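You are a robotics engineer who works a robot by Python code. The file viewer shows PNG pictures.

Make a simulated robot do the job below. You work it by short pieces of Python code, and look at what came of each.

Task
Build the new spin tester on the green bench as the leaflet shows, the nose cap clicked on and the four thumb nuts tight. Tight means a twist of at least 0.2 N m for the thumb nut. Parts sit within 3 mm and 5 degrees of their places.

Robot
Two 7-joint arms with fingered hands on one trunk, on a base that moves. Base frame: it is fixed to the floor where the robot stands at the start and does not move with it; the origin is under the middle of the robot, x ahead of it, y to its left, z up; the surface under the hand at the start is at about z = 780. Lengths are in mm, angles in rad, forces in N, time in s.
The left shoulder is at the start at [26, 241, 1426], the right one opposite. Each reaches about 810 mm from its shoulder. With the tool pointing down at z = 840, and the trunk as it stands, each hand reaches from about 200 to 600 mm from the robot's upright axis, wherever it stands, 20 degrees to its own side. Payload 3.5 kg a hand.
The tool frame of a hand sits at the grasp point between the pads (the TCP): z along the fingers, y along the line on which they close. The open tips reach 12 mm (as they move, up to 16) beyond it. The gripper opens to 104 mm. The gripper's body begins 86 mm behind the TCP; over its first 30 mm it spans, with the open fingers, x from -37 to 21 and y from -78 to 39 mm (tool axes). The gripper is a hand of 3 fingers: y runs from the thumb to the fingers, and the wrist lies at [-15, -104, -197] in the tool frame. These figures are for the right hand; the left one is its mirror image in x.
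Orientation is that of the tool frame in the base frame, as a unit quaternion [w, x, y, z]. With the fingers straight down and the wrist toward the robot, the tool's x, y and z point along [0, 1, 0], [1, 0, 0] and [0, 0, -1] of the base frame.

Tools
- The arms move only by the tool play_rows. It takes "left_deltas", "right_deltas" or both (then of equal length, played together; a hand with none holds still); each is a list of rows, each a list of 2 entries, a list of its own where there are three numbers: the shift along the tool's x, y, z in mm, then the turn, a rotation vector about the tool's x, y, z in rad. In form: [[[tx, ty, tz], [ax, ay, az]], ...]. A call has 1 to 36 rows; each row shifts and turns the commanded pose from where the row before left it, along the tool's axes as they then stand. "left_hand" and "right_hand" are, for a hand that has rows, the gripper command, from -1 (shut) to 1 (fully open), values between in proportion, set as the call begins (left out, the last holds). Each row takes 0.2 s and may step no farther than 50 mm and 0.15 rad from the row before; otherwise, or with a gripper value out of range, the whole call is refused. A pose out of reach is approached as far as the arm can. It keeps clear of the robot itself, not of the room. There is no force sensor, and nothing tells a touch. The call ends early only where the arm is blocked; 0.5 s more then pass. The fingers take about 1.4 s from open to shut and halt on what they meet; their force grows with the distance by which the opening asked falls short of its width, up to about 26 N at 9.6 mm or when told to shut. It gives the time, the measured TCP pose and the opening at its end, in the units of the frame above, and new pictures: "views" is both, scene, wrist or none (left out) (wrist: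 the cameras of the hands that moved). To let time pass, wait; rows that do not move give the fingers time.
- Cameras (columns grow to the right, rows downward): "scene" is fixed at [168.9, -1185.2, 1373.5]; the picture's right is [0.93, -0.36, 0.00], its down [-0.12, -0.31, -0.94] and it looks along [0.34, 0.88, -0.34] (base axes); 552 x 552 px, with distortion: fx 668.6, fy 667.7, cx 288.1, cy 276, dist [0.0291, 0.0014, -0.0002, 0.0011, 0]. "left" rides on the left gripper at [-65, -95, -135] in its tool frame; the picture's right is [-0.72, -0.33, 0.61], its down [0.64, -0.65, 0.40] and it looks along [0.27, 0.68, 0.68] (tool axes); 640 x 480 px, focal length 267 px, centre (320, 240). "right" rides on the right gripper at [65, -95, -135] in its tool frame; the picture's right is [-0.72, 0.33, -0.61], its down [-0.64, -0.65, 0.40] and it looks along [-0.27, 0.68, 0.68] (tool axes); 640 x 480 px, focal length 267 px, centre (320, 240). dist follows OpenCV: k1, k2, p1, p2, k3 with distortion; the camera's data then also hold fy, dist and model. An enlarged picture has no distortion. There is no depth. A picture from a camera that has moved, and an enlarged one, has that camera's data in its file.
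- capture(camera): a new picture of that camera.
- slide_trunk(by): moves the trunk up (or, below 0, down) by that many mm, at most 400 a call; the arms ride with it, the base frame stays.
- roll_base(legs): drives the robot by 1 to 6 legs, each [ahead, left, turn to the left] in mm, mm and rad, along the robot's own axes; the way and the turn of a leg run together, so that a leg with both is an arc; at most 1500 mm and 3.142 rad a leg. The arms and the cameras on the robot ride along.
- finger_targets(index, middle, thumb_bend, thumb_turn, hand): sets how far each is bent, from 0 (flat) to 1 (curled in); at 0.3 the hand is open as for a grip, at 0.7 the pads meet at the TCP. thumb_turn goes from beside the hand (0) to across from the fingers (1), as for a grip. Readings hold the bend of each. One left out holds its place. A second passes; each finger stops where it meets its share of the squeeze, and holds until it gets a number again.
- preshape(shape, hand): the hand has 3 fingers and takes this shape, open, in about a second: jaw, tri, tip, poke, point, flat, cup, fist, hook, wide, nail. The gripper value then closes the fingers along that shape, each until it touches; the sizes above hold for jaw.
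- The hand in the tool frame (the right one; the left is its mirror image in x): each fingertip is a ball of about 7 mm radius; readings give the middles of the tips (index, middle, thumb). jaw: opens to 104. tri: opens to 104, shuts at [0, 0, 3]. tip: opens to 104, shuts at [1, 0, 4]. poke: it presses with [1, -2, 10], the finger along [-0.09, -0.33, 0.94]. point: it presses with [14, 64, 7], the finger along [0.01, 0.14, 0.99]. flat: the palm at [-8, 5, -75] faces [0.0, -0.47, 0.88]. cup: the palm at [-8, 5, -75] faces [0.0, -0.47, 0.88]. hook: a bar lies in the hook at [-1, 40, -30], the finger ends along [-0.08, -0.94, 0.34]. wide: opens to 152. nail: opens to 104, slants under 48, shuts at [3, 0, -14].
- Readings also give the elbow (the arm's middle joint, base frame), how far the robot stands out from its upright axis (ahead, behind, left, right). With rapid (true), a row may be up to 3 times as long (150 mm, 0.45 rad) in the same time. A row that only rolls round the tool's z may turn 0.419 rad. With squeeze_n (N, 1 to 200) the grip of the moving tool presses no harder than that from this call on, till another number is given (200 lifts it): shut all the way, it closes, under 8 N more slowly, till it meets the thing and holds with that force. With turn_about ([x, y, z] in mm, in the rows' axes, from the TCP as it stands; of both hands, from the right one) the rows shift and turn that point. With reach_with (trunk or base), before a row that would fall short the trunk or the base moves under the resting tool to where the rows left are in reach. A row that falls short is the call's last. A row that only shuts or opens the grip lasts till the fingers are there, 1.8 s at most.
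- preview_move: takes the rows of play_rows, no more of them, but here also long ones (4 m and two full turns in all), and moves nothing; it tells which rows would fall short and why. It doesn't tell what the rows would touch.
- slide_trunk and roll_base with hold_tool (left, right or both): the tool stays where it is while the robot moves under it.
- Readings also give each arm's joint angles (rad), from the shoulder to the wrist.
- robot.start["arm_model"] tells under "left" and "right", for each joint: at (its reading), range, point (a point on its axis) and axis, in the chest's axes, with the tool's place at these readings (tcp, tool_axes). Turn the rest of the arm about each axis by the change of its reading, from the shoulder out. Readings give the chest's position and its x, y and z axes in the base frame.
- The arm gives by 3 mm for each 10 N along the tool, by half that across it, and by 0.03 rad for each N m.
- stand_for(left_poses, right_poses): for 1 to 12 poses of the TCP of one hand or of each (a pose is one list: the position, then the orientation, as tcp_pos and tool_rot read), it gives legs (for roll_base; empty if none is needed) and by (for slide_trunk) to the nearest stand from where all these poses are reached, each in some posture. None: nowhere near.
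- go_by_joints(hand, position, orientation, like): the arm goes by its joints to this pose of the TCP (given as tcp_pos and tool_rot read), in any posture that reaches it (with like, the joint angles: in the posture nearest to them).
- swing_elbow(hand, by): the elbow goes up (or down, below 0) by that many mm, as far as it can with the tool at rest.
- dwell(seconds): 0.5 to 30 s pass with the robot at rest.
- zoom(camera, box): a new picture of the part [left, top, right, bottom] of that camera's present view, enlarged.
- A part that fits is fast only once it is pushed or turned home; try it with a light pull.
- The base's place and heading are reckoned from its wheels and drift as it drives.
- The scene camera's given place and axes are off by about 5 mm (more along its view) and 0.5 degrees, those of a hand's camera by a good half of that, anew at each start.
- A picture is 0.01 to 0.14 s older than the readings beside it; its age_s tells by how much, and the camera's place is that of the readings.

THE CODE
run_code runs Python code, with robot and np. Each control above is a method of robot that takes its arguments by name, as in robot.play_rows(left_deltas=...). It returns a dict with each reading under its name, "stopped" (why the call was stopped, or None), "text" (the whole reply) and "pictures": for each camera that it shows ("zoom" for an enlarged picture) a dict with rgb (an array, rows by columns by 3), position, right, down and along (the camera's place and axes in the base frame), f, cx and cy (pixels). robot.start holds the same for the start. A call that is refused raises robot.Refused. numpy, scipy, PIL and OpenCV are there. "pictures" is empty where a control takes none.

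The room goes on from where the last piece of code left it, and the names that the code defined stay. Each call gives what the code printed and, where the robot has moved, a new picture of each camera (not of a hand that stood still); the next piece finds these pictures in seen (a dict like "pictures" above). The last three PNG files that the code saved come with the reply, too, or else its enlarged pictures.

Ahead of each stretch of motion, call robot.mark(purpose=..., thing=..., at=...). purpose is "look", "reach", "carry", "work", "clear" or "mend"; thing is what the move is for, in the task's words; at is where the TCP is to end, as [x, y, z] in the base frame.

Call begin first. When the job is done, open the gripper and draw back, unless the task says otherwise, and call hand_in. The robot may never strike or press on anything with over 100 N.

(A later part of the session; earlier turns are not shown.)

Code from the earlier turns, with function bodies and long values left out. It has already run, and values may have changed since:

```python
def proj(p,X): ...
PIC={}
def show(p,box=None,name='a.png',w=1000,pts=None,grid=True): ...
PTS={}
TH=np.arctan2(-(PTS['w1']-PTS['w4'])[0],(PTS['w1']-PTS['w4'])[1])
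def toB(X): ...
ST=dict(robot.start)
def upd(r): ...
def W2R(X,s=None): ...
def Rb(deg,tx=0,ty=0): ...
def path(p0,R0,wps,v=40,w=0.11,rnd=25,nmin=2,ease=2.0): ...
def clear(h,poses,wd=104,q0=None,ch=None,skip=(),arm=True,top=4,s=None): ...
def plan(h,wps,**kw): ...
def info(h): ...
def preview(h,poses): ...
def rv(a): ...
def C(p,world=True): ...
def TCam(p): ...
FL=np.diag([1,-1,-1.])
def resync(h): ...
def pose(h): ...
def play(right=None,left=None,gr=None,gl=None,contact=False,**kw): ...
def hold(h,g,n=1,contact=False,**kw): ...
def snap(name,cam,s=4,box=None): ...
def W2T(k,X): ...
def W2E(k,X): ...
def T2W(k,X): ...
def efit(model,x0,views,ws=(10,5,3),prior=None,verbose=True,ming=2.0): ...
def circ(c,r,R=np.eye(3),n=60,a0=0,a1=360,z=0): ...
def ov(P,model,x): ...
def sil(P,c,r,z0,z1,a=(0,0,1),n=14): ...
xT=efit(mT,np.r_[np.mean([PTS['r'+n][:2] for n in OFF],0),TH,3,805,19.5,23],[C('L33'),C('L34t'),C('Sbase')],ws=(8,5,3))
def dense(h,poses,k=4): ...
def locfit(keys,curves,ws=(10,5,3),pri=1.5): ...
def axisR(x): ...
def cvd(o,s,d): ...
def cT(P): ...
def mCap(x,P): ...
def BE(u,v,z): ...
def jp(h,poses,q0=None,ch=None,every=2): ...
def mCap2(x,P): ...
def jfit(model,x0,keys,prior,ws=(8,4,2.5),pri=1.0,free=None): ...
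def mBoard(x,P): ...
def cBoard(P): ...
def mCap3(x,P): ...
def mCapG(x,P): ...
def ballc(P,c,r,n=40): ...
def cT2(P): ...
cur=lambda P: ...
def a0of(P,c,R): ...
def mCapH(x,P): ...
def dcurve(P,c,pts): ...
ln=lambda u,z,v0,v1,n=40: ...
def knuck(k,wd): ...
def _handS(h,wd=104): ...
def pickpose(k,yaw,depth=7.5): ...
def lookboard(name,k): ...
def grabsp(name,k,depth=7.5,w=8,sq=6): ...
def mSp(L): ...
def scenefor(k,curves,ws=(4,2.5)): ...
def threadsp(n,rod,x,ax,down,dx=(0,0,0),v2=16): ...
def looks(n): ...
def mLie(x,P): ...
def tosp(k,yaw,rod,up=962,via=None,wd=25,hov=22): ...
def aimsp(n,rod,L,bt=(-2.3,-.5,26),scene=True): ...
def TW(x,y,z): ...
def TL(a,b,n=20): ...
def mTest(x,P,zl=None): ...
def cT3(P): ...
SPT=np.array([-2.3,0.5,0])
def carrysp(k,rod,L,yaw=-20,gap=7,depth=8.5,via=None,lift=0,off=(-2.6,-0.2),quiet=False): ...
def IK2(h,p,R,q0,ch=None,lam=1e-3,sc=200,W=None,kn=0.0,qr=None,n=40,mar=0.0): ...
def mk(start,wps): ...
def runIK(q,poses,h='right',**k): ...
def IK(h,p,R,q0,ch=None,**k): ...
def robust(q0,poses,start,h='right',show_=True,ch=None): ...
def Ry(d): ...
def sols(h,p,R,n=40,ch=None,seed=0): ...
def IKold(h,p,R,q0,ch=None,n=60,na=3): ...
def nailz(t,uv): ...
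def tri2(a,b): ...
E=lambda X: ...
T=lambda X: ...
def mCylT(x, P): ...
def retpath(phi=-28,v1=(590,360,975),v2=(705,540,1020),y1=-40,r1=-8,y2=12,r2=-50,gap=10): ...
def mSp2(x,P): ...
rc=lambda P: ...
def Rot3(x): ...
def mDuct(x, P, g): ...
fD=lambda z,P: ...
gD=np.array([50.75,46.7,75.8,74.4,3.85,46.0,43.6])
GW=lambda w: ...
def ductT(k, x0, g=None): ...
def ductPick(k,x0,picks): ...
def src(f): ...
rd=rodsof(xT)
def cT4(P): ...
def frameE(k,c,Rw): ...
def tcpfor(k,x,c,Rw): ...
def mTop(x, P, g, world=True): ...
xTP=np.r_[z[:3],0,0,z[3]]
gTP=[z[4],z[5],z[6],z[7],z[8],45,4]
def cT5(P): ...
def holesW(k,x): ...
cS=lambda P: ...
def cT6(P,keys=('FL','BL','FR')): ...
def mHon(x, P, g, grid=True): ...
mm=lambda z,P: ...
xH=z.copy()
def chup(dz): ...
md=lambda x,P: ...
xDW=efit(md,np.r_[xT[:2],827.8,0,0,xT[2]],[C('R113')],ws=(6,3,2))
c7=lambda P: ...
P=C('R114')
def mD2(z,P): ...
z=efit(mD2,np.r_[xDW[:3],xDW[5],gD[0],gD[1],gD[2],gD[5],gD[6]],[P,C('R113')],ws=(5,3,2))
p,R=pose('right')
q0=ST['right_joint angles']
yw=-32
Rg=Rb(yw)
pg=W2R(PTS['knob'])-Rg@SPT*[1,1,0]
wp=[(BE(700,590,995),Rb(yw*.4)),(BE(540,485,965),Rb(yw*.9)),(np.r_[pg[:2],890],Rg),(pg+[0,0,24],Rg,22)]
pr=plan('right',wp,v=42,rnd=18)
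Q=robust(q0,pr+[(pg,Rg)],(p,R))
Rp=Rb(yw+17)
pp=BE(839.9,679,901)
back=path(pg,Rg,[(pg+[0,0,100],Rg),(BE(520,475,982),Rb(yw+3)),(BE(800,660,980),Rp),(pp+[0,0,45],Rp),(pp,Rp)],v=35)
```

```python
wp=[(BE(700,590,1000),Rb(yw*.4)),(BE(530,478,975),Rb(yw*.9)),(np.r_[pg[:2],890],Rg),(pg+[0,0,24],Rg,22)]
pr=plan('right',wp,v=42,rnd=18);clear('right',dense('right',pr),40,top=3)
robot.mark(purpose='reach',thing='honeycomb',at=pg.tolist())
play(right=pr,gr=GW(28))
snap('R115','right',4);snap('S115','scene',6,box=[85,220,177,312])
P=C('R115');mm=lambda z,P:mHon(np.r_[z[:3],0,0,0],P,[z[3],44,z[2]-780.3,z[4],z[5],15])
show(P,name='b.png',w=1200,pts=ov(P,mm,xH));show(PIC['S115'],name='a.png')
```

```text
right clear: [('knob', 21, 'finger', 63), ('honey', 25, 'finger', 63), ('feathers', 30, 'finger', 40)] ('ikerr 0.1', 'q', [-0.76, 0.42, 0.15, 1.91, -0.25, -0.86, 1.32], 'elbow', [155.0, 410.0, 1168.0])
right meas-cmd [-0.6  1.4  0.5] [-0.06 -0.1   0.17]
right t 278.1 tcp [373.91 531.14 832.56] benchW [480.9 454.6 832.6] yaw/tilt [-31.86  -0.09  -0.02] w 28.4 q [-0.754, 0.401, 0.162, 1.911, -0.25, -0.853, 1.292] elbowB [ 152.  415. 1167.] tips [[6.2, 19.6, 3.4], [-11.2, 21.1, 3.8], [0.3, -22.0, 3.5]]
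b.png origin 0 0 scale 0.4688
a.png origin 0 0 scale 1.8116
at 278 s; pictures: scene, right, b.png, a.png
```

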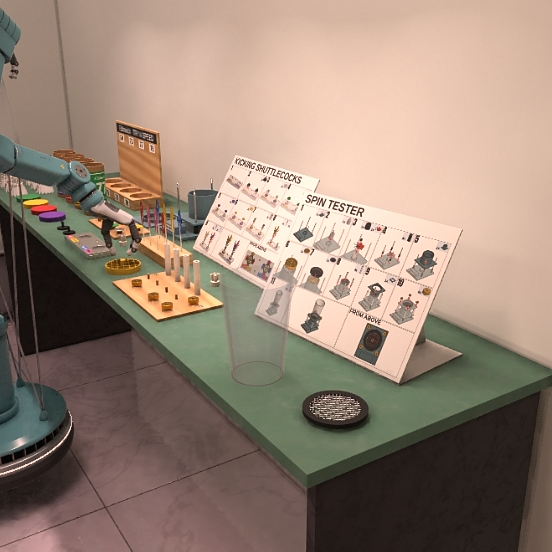

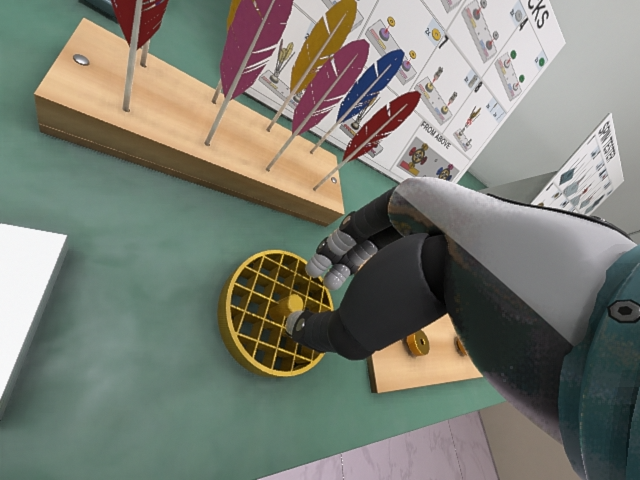

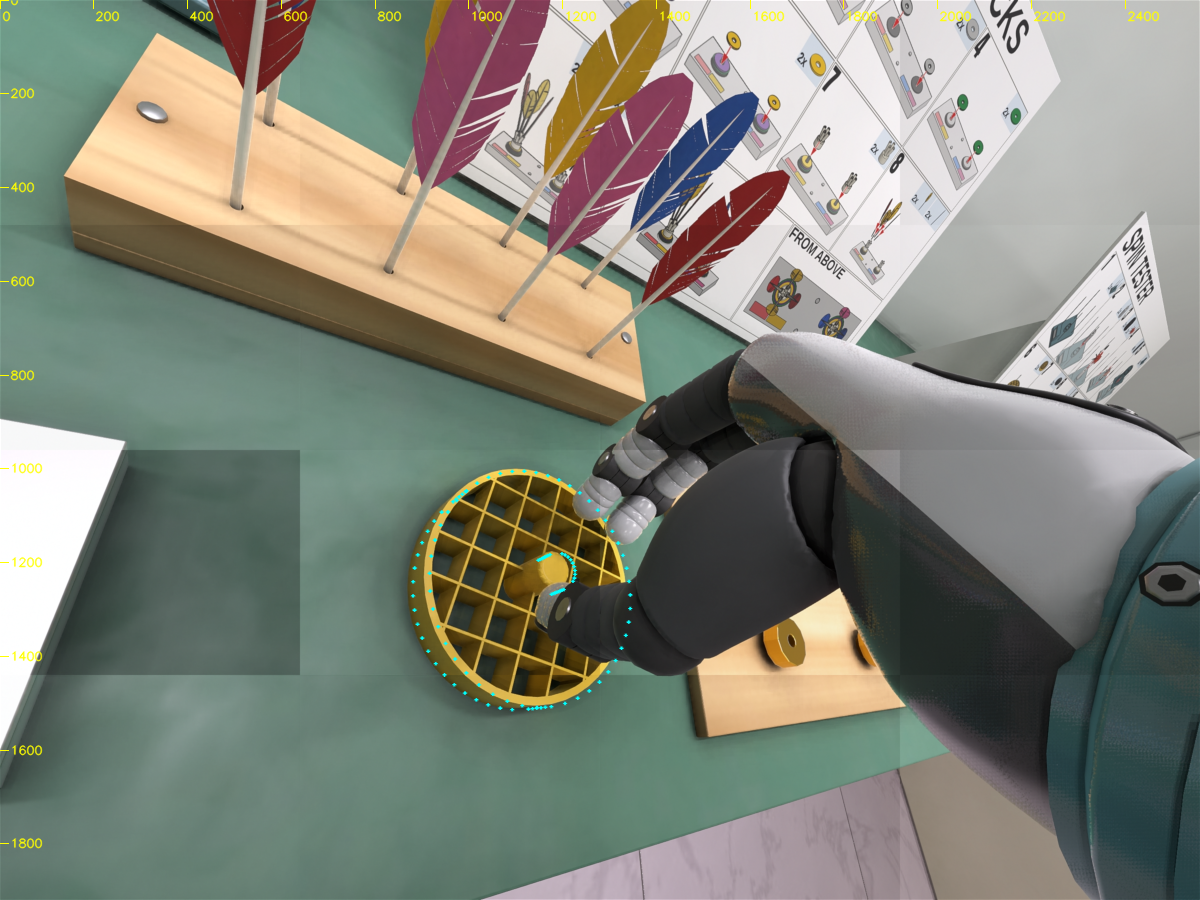

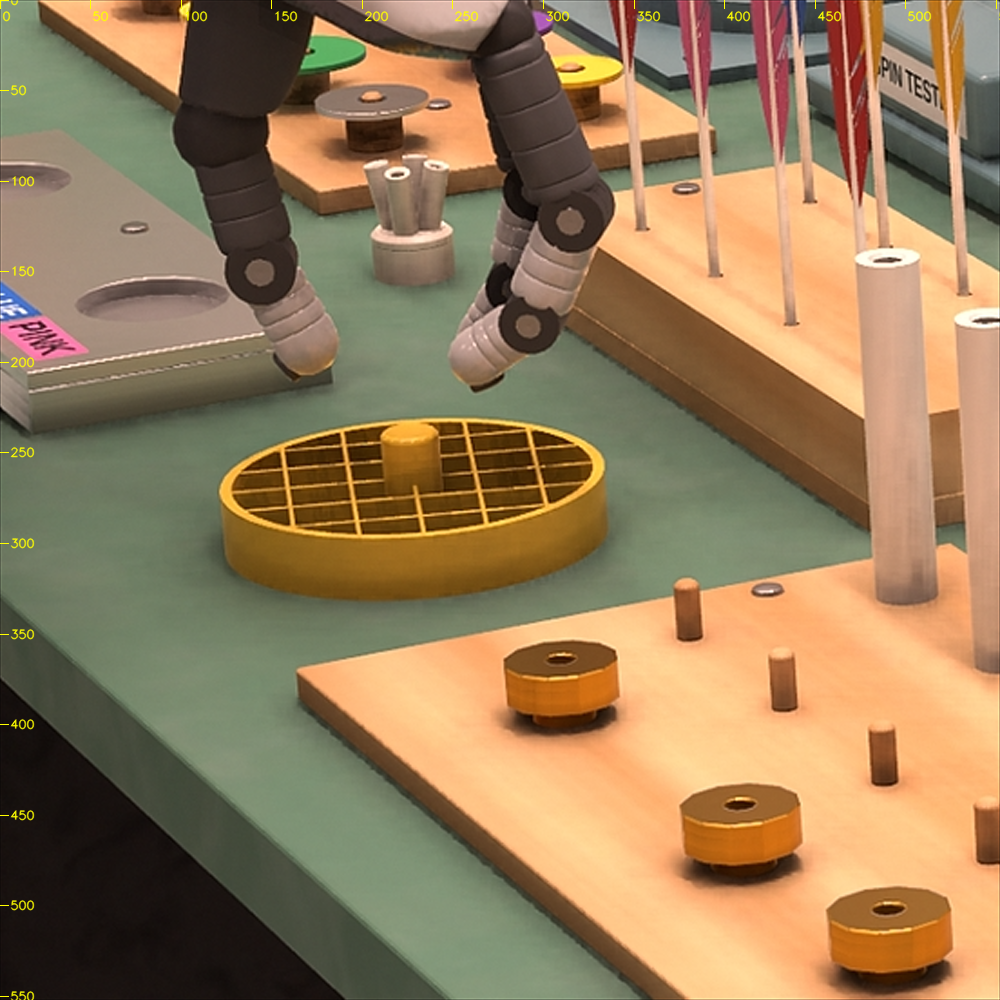

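```python
def mHon(x,P,g,grid=True):
    Ro,Ri,H,kr,kh,pt=g;R=Rot3(x[3:6]);c=np.array(x[:3]);a=R[:,2];a0=a0of(P,c,R)
    out=[circ(c,Ro,R,48),circ(c,Ri,R,48),circ(c-a*H,Ro,R,20,a0-50,a0+50)]+sil(P,c,kr,1,kh-2,a,8)+[circ(c+a*(kh-.4),kr-.3,R,10,a0+120,a0+240)]
    return out
def gridHon(x,g):
    Ro,Ri,H,kr,kh,pt=g;R=Rot3(x[3:6]);c=np.array(x[:3]);return np.array([c+R@[i*pt,j*pt,0] for i in range(-2,3) for j in range(-2,3) if (i or j)])
P=C('R115');S=C('S115')
mm=lambda z,P:mHon(np.r_[z[:3],0,0,0],P,[z[3],z[6],z[7],z[4],z[5],15])
z=efit(mm,np.r_[xH[:3],45.9,7,12,43,16],[P],ws=(12,6,3),prior=[5,5,1,.02,.2,1,1,1]);print(toB(z[:3]))
z2=jfit(mm,z,['R115','S115'],[5,5,1,1,.2,1,1,1],ws=(4,2.5));print(z2.round(2),toB(z2[:3]))
P=C('R115');gH=[z2[3],z2[6],z2[7],z2[4],z2[5],15];xH=np.r_[z2[:3],0,0,TH+np.radians(-17.5)]
show(P,box=[840,960,1420,1540],name='b.png',w=1160,pts=ov(P,mm,z2)+[proj(P,gridHon(xH,gH))])
show(S,box=[100,130,360,350],name='a.png',pts=ov(S,mm,z2)+[proj(S,T2W('R115',PIC['R115']['tips']))],w=1040)
print(W2T('R115',xH[:3]))
```

```text
fit [371.07 546.81 795.53  45.9    7.05  14.83  43.11  15.87] inliers 107 of 142 rms 0.37
[481.17 452.96 795.53]
R115 [-0.29  0.02  0.04] [-0.13 -0.01 -0.  ]
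inl 201 219
[370.85 546.39 795.69  45.94   7.06  14.78  43.15  15.86] [480.86 452.6  795.69]
b.png origin 840 960 scale 2.0
a.png origin 100 130 scale 4.0
[-1.3   1.1  37.13]
at 278 s; pictures: b.png, a.png
```

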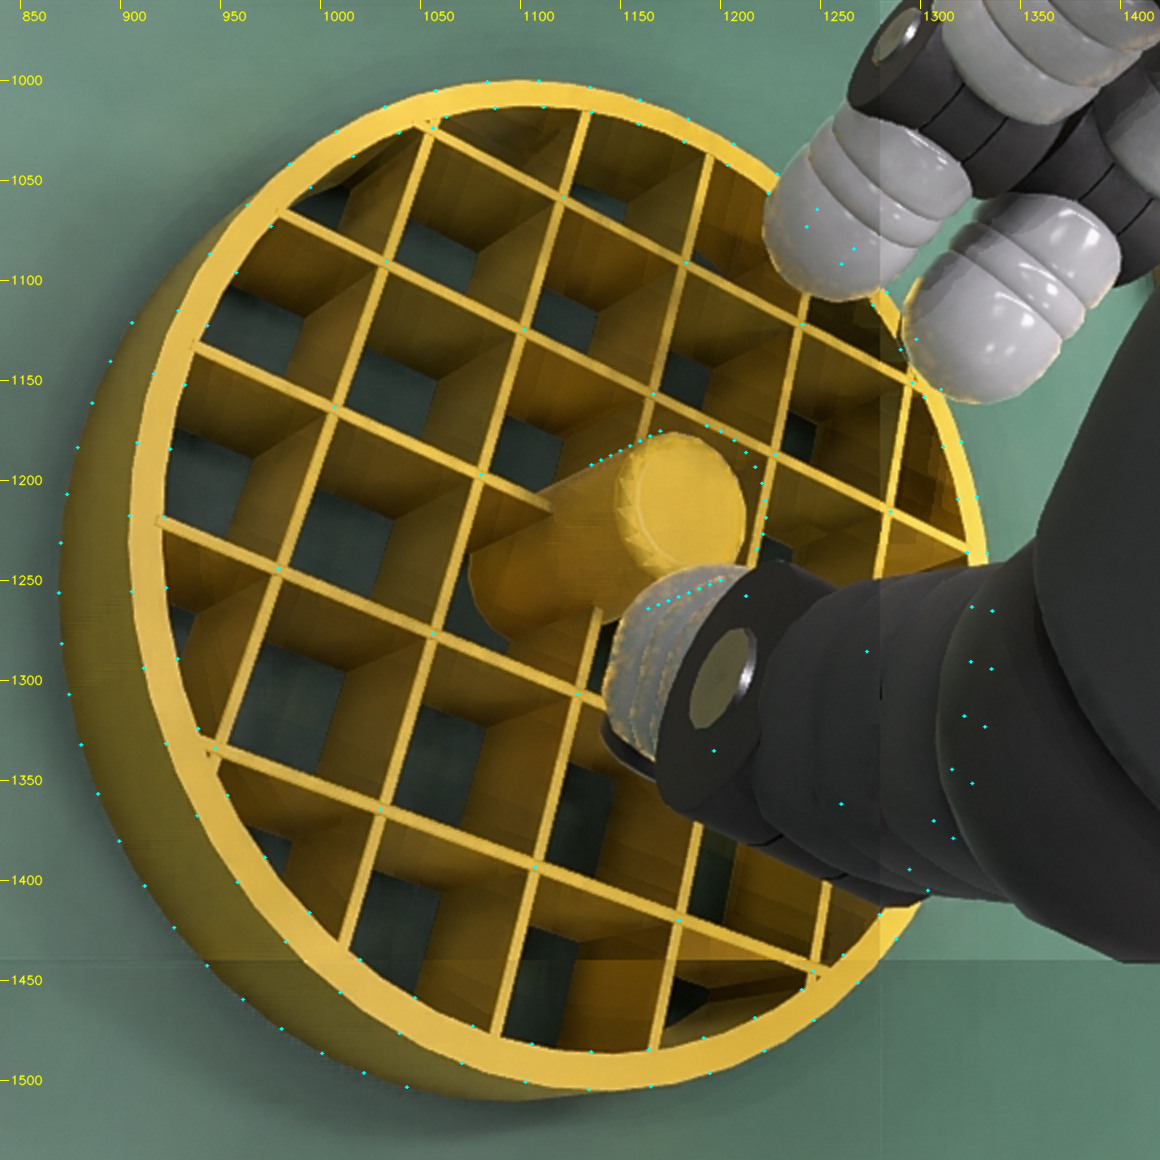

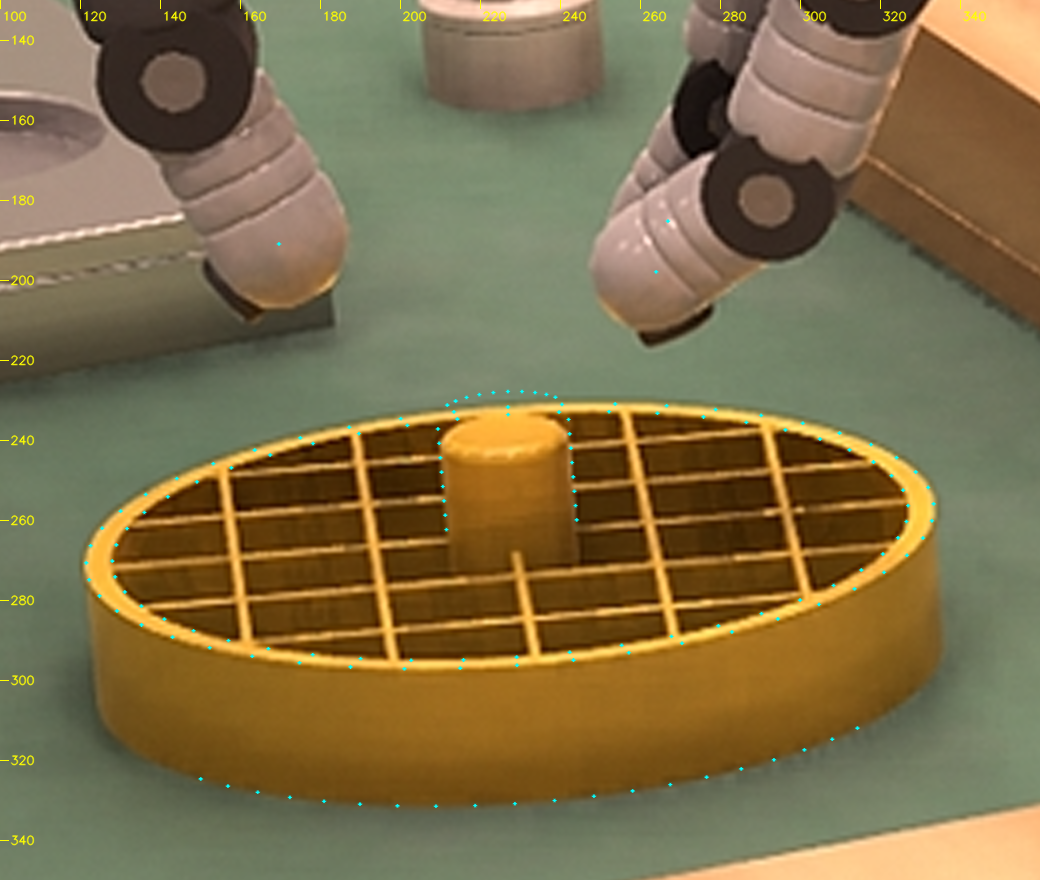

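```python
gH[4]=12.0
p,R=pose('right');t=W2T('R115',xH[:3]);upv=W2E('R115',xH[:3]+[0,0,1])-W2E('R115',xH[:3])
c=np.cross(-R[:,2],upv);Rg=rv(c)@R
pg=p+R@t-Rg@np.array([-2.3,0.5,11.2]);print(pg-p,np.degrees(c))
play(right=plan('right',[(pg-Rg@[0,0,12],Rg,9),(pg,Rg,7)],rnd=4,ease=1.5))
snap('R116','right',4,box=[200,230,360,390]);snap('S116','scene',6,box=[85,220,177,312])
def honT(k,x0,ws=(10,5,3)):
    def m(x,P):
        Q=dict(P);Q.update(position=FL.T@P['position'],right=FL.T@P['right'],down=FL.T@P['down'],along=FL.T@P['along']);return [c@FL.T for c in mHon(np.r_[x[:5],0],Q,gH)]
    x=efit(m,x0[:5],[TCam(k)],ws=ws,verbose=False);print('honey top in tool',(FL@x[:3]).round(2),'tilt',np.degrees(x[3:5]).round(2));return x,m
xHT,mh=honT('R116',np.r_[FL.T@[-2.3,.5,11.2],0,0])
show(PIC['R116'],name='b.png',pts=ov(TCam('R116'),mh,xHT));show(PIC['S116'],box=[100,150,360,350],name='a.png')
```

```text
[  0.95   0.68 -25.92] [0.18 0.09 0.  ]
right meas-cmd [-0.5 -1.3  0.7] [-0.24 -0.19  0.06]
right t 279.4 tcp [374.63 531.19 806.99] benchW [481.6 454.5 807. ] yaw/tilt [-31.83  -0.08   0.04] w 28.4 q [-0.7, 0.37, 0.141, 1.798, -0.293, -0.785, 1.3] elbowB [ 156.  426. 1155.] tips [[6.2, 19.6, 3.4], [-11.2, 21.1, 3.8], [0.3, -22.0, 3.5]]
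honey top in tool [-1.5   0.94 11.63] tilt [ 0.17 -0.1 ]
b.png origin 0 0 scale 1.0417
a.png origin 100 150 scale 3.8462
at 279 s; pictures: scene, right, b.png, a.png
```

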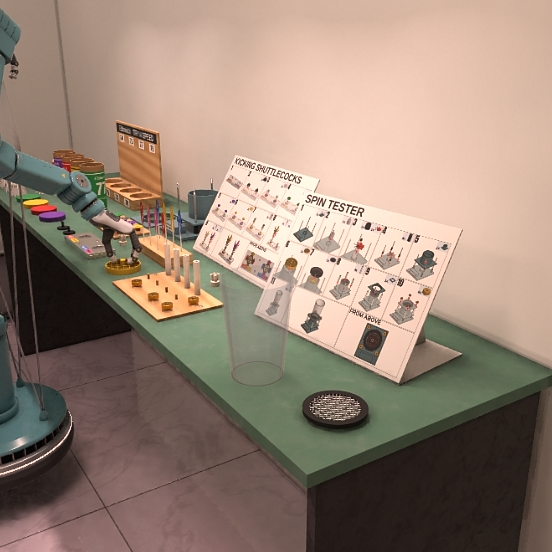

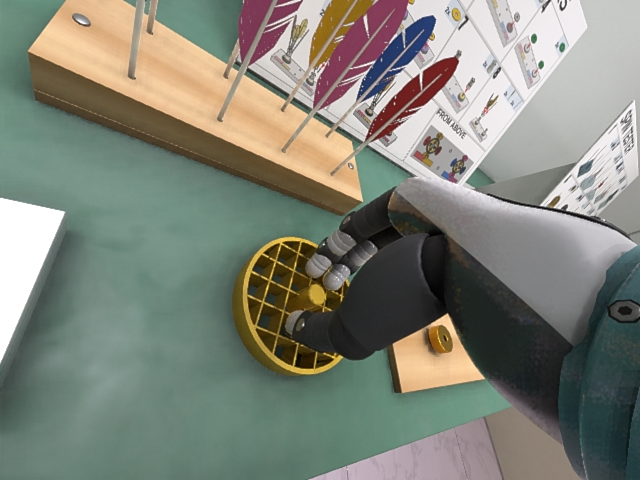

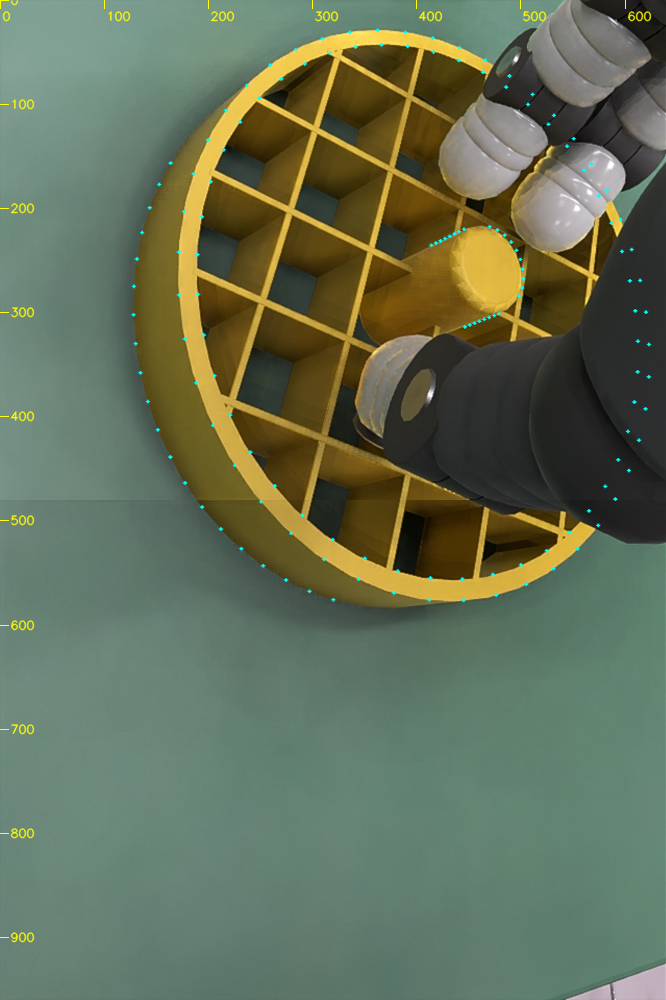

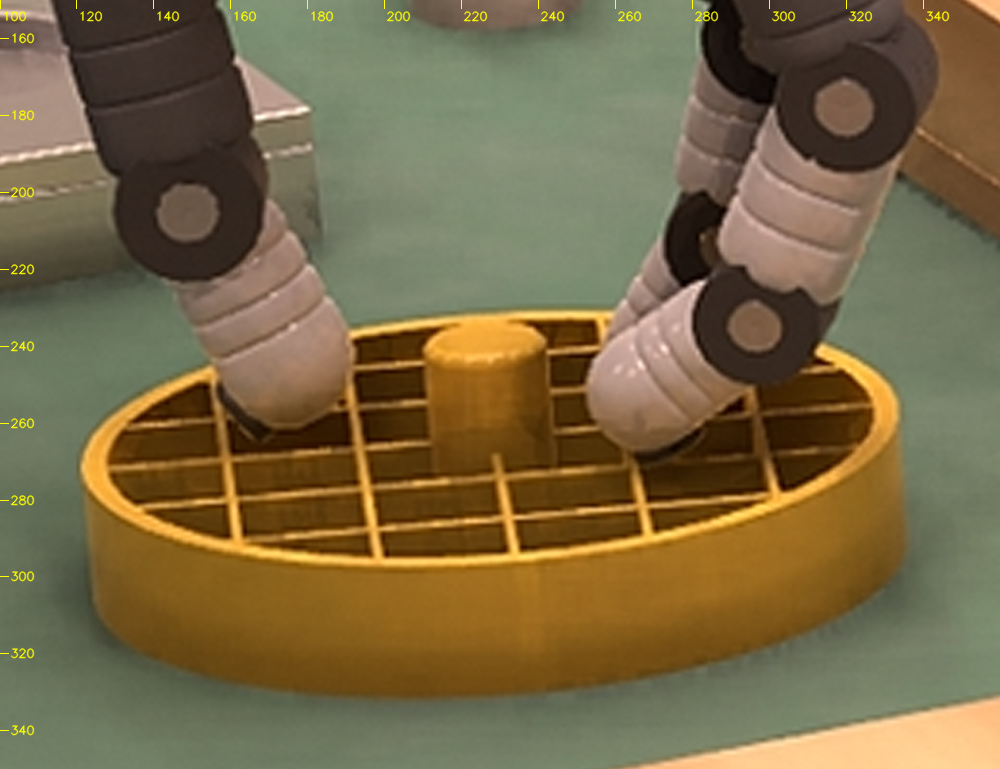

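```python
p,R=pose('right')
play(right=[(p+R@[0.7,0.3,0.3],R)],gr=GW(3.7),contact=True,squeeze_n=5)
hold('right',GW(3.7),1,contact=True) if ST['right_width']>16 else None
snap('R117','right',4,box=[200,230,360,390]);snap('S117','scene',6,box=[85,220,177,312])
xHT,mh=honT('R117',xHT)
show(PIC['R117'],box=[0,0,640,640],name='b.png',pts=ov(TCam('R117'),mh,xHT));show(PIC['S117'],box=[100,150,360,350],name='a.png')
```

```text
right meas-cmd [ 0.1 -0.5  0.3] [-0.08 -0.01 -0.1 ]
right t 280.6 tcp [375.15 531.75 806.69] benchW [482.2 455.  806.7] yaw/tilt [-31.83  -0.08   0.04] w 13.1 q [-0.698, 0.37, 0.141, 1.796, -0.293, -0.787, 1.3] elbowB [ 156.  426. 1155.] tips [[5.7, 11.5, 4.2], [-11.2, 11.8, 3.7], [0.2, -16.5, 3.2]]
honey top in tool [-1.07  0.04 11.35] tilt [ 0.98 -0.3 ]
b.png origin 0 0 scale 1.5625
a.png origin 100 150 scale 3.8462
at 281 s; pictures: scene, right, b.png, a.png
```

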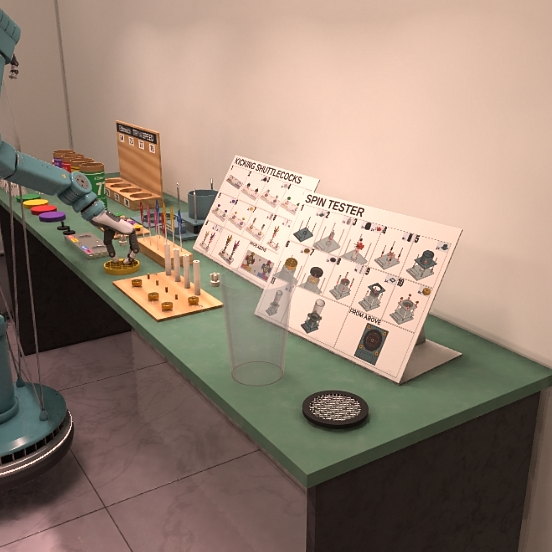

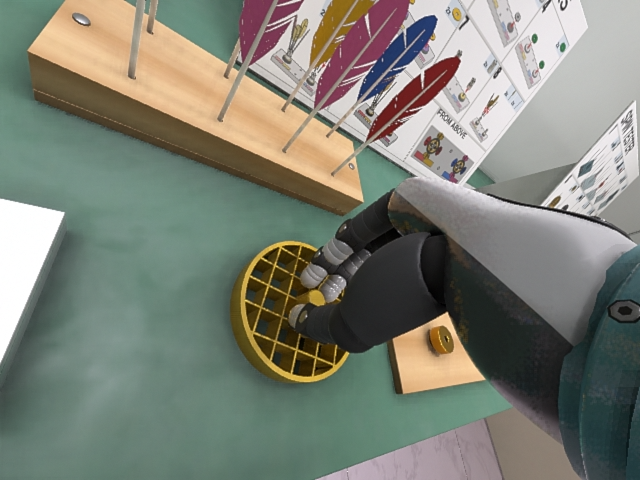

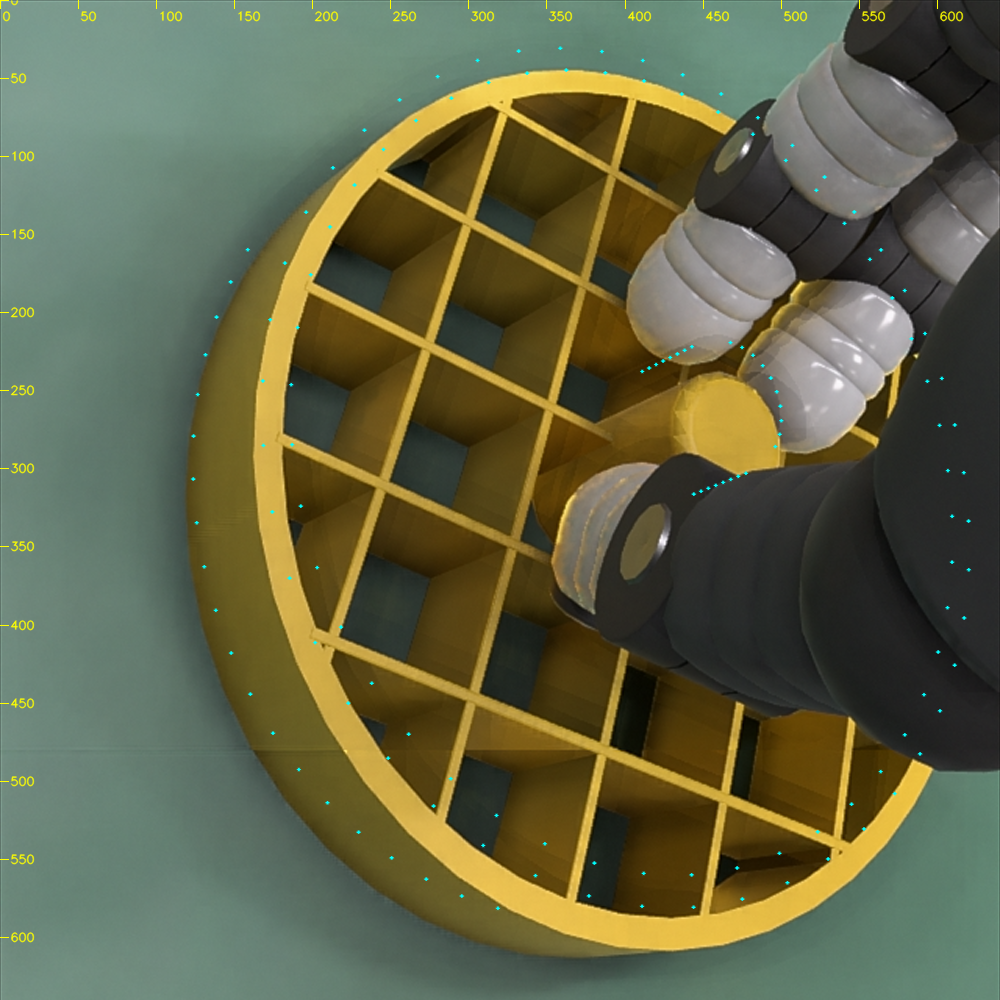

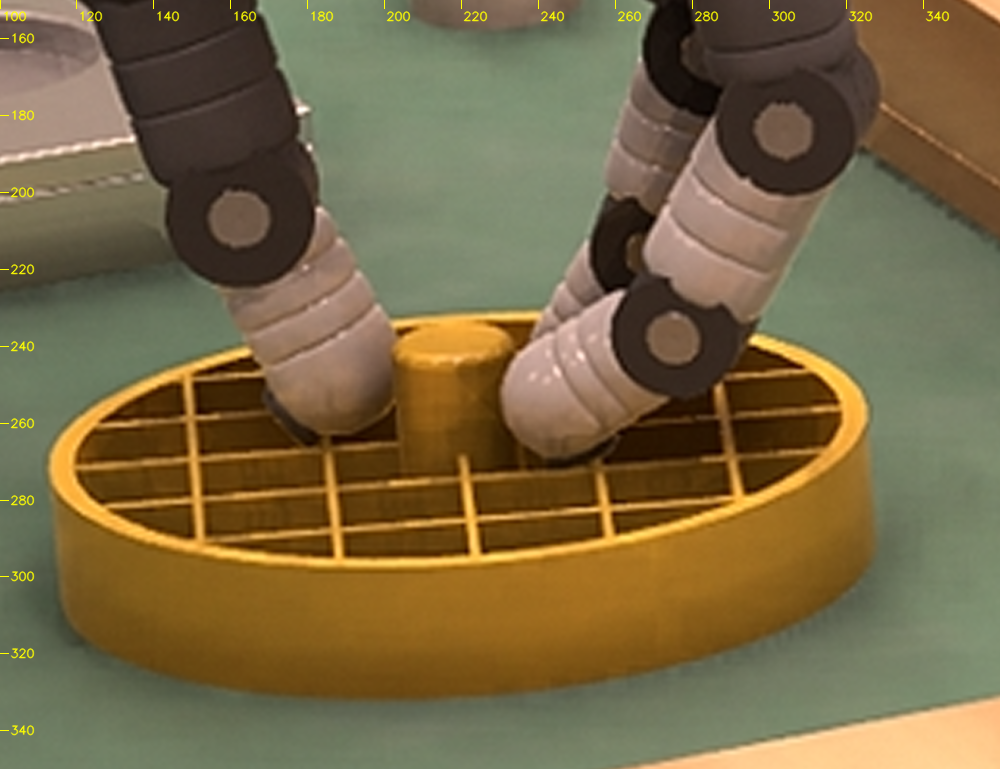

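```python
xHT,mh=honT('R117',np.r_[FL.T@[-2,-3,11.3],0,0])
k=FL@xHT[:3]
print([round(float(np.linalg.norm((t-k)[:2])),1) for t in np.array(ST['right_fingertips'])],ST['right_width'])
print({k:v for k,v in ST.items() if k.startswith('right') and 'joint' not in k})
print(ST['text'])
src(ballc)
T=TCam('R117')
show(PIC['R117'],box=[300,120,620,440],name='b.png',pts=ov(T,mh,xHT)+[proj(T,np.array(ST['right_fingertips']))])
```

```text
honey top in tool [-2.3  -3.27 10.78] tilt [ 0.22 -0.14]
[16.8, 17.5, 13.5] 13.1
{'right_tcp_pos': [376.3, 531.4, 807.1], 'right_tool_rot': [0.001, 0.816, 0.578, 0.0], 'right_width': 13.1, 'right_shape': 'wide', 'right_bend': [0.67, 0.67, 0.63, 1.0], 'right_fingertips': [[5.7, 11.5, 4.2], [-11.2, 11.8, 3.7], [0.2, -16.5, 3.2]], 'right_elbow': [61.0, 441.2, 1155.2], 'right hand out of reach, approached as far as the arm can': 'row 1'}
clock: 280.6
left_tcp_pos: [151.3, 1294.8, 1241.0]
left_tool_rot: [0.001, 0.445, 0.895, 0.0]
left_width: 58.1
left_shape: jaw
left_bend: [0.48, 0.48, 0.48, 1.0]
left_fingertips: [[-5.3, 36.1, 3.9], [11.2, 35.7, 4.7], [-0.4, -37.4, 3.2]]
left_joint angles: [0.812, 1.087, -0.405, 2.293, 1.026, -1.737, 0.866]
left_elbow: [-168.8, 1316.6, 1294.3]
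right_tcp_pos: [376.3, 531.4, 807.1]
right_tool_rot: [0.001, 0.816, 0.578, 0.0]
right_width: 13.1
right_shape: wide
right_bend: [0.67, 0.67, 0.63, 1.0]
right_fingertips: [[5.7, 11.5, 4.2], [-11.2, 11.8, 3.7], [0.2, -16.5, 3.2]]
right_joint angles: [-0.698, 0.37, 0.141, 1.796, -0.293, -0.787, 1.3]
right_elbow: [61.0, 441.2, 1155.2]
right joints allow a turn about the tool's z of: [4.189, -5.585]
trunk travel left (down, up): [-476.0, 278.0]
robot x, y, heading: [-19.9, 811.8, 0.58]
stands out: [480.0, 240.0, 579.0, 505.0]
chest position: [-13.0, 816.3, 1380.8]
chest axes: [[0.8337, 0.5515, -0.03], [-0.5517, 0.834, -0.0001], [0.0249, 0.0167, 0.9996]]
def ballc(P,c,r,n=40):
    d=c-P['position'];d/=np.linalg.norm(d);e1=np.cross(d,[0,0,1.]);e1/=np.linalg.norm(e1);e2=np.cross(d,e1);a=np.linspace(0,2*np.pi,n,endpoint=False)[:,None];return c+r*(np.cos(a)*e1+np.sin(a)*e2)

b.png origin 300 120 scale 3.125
at 281 s; pictures: b.png
```

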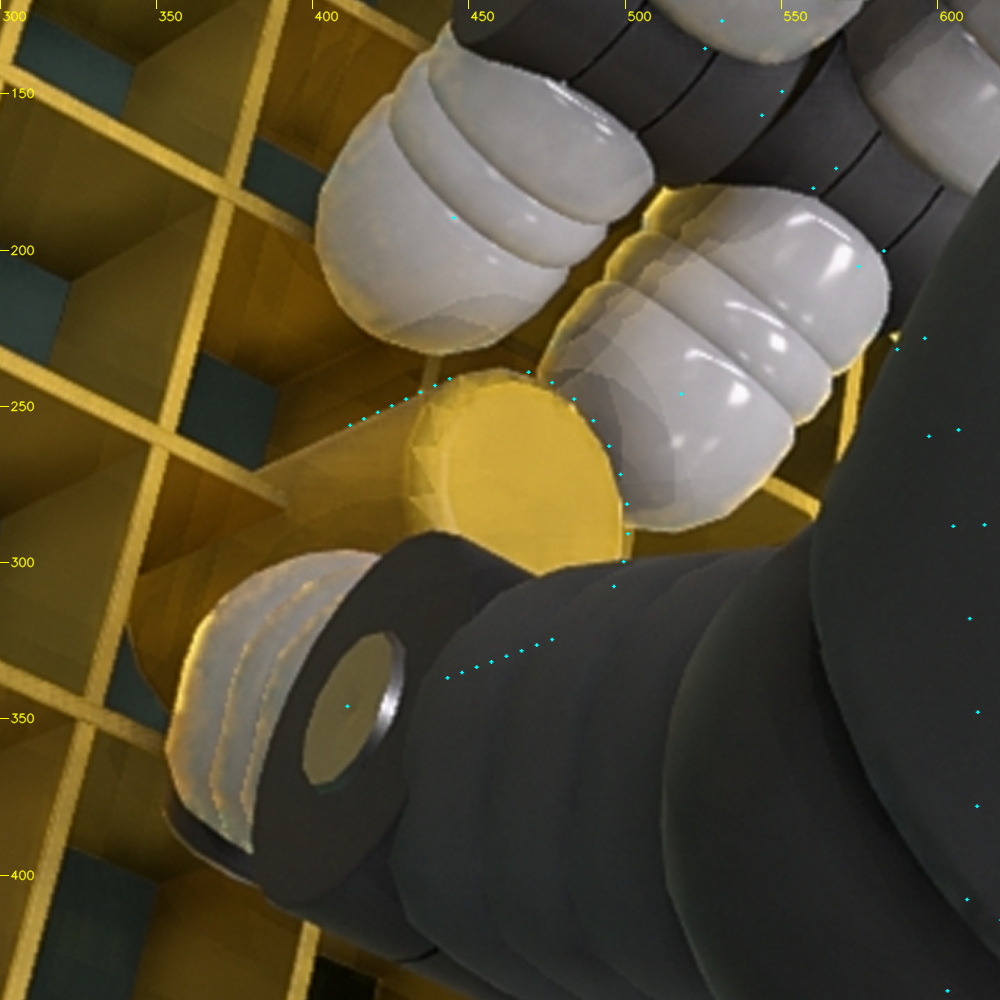

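```python
p,R=pose('right')
play(right=[(p+[0,0,.5],R),(p+[0,0,.9],R),(p+[0,0,.9],R),(p+[0,0,.9],R)],contact=True)
snap('R118','right',4,box=[200,230,360,390]);snap('S118','scene',6,box=[85,220,177,312])
xHT,mh=honT('R118',xHT);k=FL@xHT[:3]
print([round(float(np.linalg.norm((t-k)[:2])),1) for t in np.array(ST['right_fingertips'])],ST['right_width'],ST['right_bend'])
T=TCam('R118')
show(PIC['R118'],box=[100,20,640,620],name='b.png',pts=ov(T,mh,xHT)+[proj(T,np.array(ST['right_fingertips']))]);show(PIC['S118'],box=[100,150,360,350],name='a.png')
```

```text
right meas-cmd [-0.5  0.2 -0.2] [-0.06 -0.04 -0.07]
right t 281.5 tcp [375.15 531.75 807.59] benchW [482.2 455.  807.6] yaw/tilt [-31.83  -0.08   0.04] w 13.2 q [-0.7, 0.37, 0.141, 1.799, -0.291, -0.789, 1.299] elbowB [ 156.  426. 1155.] tips [[6.7, 10.7, 4.0], [-11.2, 11.8, 3.7], [0.2, -16.5, 3.2]]
honey top in tool [-1.93 -2.7  10.82] tilt [ 0.41 -0.25]
[15.9, 17.2, 14.0] 13.2 [0.67, 0.67, 0.63, 1.0]
b.png origin 100 20 scale 1.6667
a.png origin 100 150 scale 3.8462
at 282 s; pictures: scene, b.png, a.png
```

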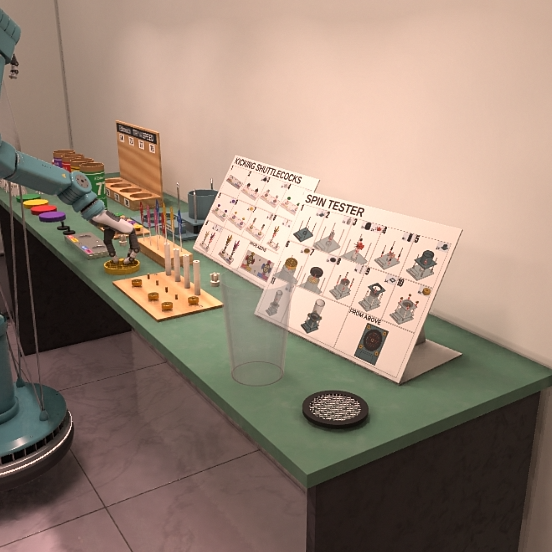

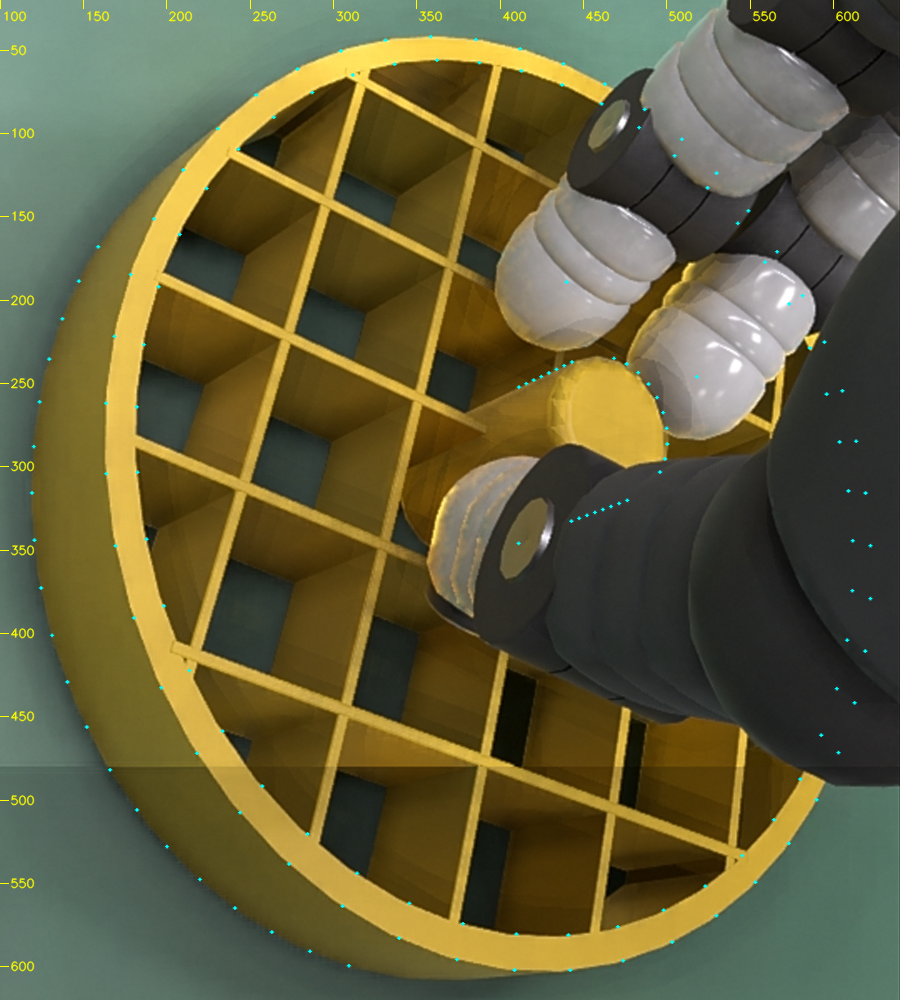

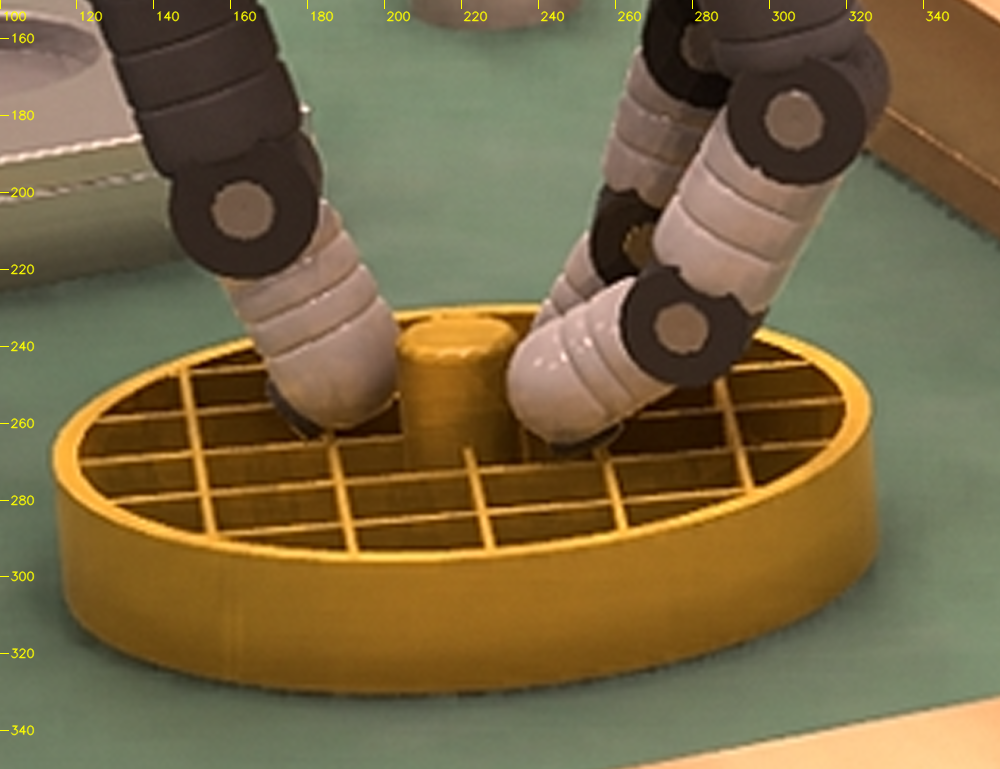

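```python
for k in list(PIC.keys()):
    P=PIC[k]
    if P['cam']=='right' and 'tips' in P and P['tips'][0][1]<16 and k[1:3].isdigit() and int(''.join(ch for ch in k if ch.isdigit()))>=70: print(k,P['tips'].tolist(),P['rgb'].shape[:2],round(P['f']))
P=PIC['R98'];q=proj(TCam('R98'),[-2,0,3]);s=P['f']/1068
show(P,box=[q[0]-160*s,q[1]-160*s,q[0]+160*s,q[1]+160*s],name='a.png',pts=[proj(TCam('R98'),P['tips'])],w=800)
snap('R118z','right',6,box=[280,245,360,325]);P=PIC['R118z'];q=proj(TCam('R118z'),[-2,0,3]);s=P['f']/1068
show(P,box=[q[0]-160*s,q[1]-160*s,q[0]+160*s,q[1]+160*s],name='b.png',w=800)
```

```text
R70w [[2.3, 2.8, 4.7], [-8.1, -2.8, -44.9], [11.3, 1.7, -37.9]] (1920, 2560) 1067
R71 [[2.6, -1.9, 1.6], [-9.2, -3.2, -46.9], [5.5, -3.7, -40.7]] (480, 1280) 1600
R71w [[2.6, -1.9, 1.6], [-9.2, -3.2, -46.9], [5.5, -3.7, -40.7]] (1920, 2560) 1067
R72 [[3.5, -4.7, 1.3], [-9.2, -3.2, -46.9], [5.5, -3.7, -40.7]] (480, 1280) 1600
R75w [[5.6, 10.9, 3.1], [-12.1, 12.5, 3.6], [0.4, -12.8, 1.8]] (1920, 2560) 1067
R77 [[6.4, 12.3, 2.6], [-10.5, 12.4, 4.1], [0.1, -12.0, 2.0]] (960, 1280) 1600
R78w [[5.9, 12.2, 4.0], [-11.5, 11.0, 4.8], [0.0, -11.2, 3.4]] (1920, 2560) 1067
R78 [[5.9, 12.2, 4.0], [-11.5, 11.0, 4.8], [0.0, -11.2, 3.4]] (960, 1280) 1600
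R79 [[5.9, 12.2, 4.0], [-11.2, 10.7, 3.4], [0.0, -11.2, 3.4]] (960, 1280) 1600
R82 [[6.3, 12.4, 3.8], [-11.2, 11.7, 4.2], [0.0, -11.2, 2.8]] (960, 1280) 1600
R83w [[6.2, 11.3, 3.6], [-10.9, 10.6, 3.7], [-0.6, -11.9, 3.5]] (1920, 2560) 1067
R83 [[6.2, 11.3, 3.6], [-10.9, 10.6, 3.7], [-0.6, -11.9, 3.5]] (960, 1280) 1600
R85a [[6.2, 8.9, 3.5], [-10.4, 10.3, 4.9], [-0.5, -12.5, 2.2]] (960, 1280) 1600
R85 [[6.3, 8.1, 4.1], [-10.9, 8.5, 4.3], [0.3, -13.4, 3.2]] (960, 1280) 1600
R86w [[6.3, 8.1, 4.1], [-11.5, 9.4, 2.5], [0.9, -13.0, 2.3]] (1920, 2560) 1067
R86 [[6.3, 8.1, 4.1], [-11.5, 9.4, 2.5], [0.9, -13.0, 2.3]] (960, 1280) 1600
R87 [[6.3, 8.1, 4.1], [-11.5, 9.4, 2.5], [0.9, -13.0, 2.3]] (960, 1280) 1600
R88w [[6.3, 8.1, 4.1], [-11.4, 8.9, 4.2], [0.1, -13.1, 3.0]] (1920, 2560) 1067
R91w [[6.0, 8.4, 3.9], [-11.4, 8.9, 3.7], [0.0, -12.0, 2.7]] (1920, 2560) 1067
R91 [[6.0, 8.4, 3.9], [-11.4, 8.9, 3.7], [0.0, -12.0, 2.7]] (960, 1280) 1600
R92 [[6.0, 8.4, 3.9], [-11.4, 8.9, 3.7], [0.0, -12.0, 2.7]] (960, 1280) 1600
R96 [[2.9, 10.9, -14.0], [-9.1, -4.1, -48.7], [2.2, -15.0, -15.3]] (960, 1280) 1600
R97 [[3.4, 12.0, -14.4], [-8.1, -4.3, -52.8], [1.5, -14.5, -15.1]] (960, 1280) 1600
R98w [[3.2, 10.8, -14.6], [-7.6, -3.4, -52.0], [3.4, -15.3, -15.1]] (1920, 2560) 1067
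R98 [[3.2, 10.8, -14.6], [-7.6, -3.4, -52.0], [3.4, -15.3, -15.1]] (960, 1280) 1600
R99w [[3.2, 10.8, -14.6], [-7.6, -3.4, -52.0], [3.4, -15.3, -15.1]] (1920, 2560) 1067
R117 [[5.7, 11.5, 4.2], [-11.2, 11.8, 3.7], [0.2, -16.5, 3.2]] (960, 640) 1067
R118 [[6.7, 10.7, 4.0], [-11.2, 11.8, 3.7], [0.2, -16.5, 3.2]] (960, 640) 1067
a.png origin 269 342 scale 1.6667
b.png origin -31 73 scale 1.6701
at 282 s; pictures: a.png, b.png
```

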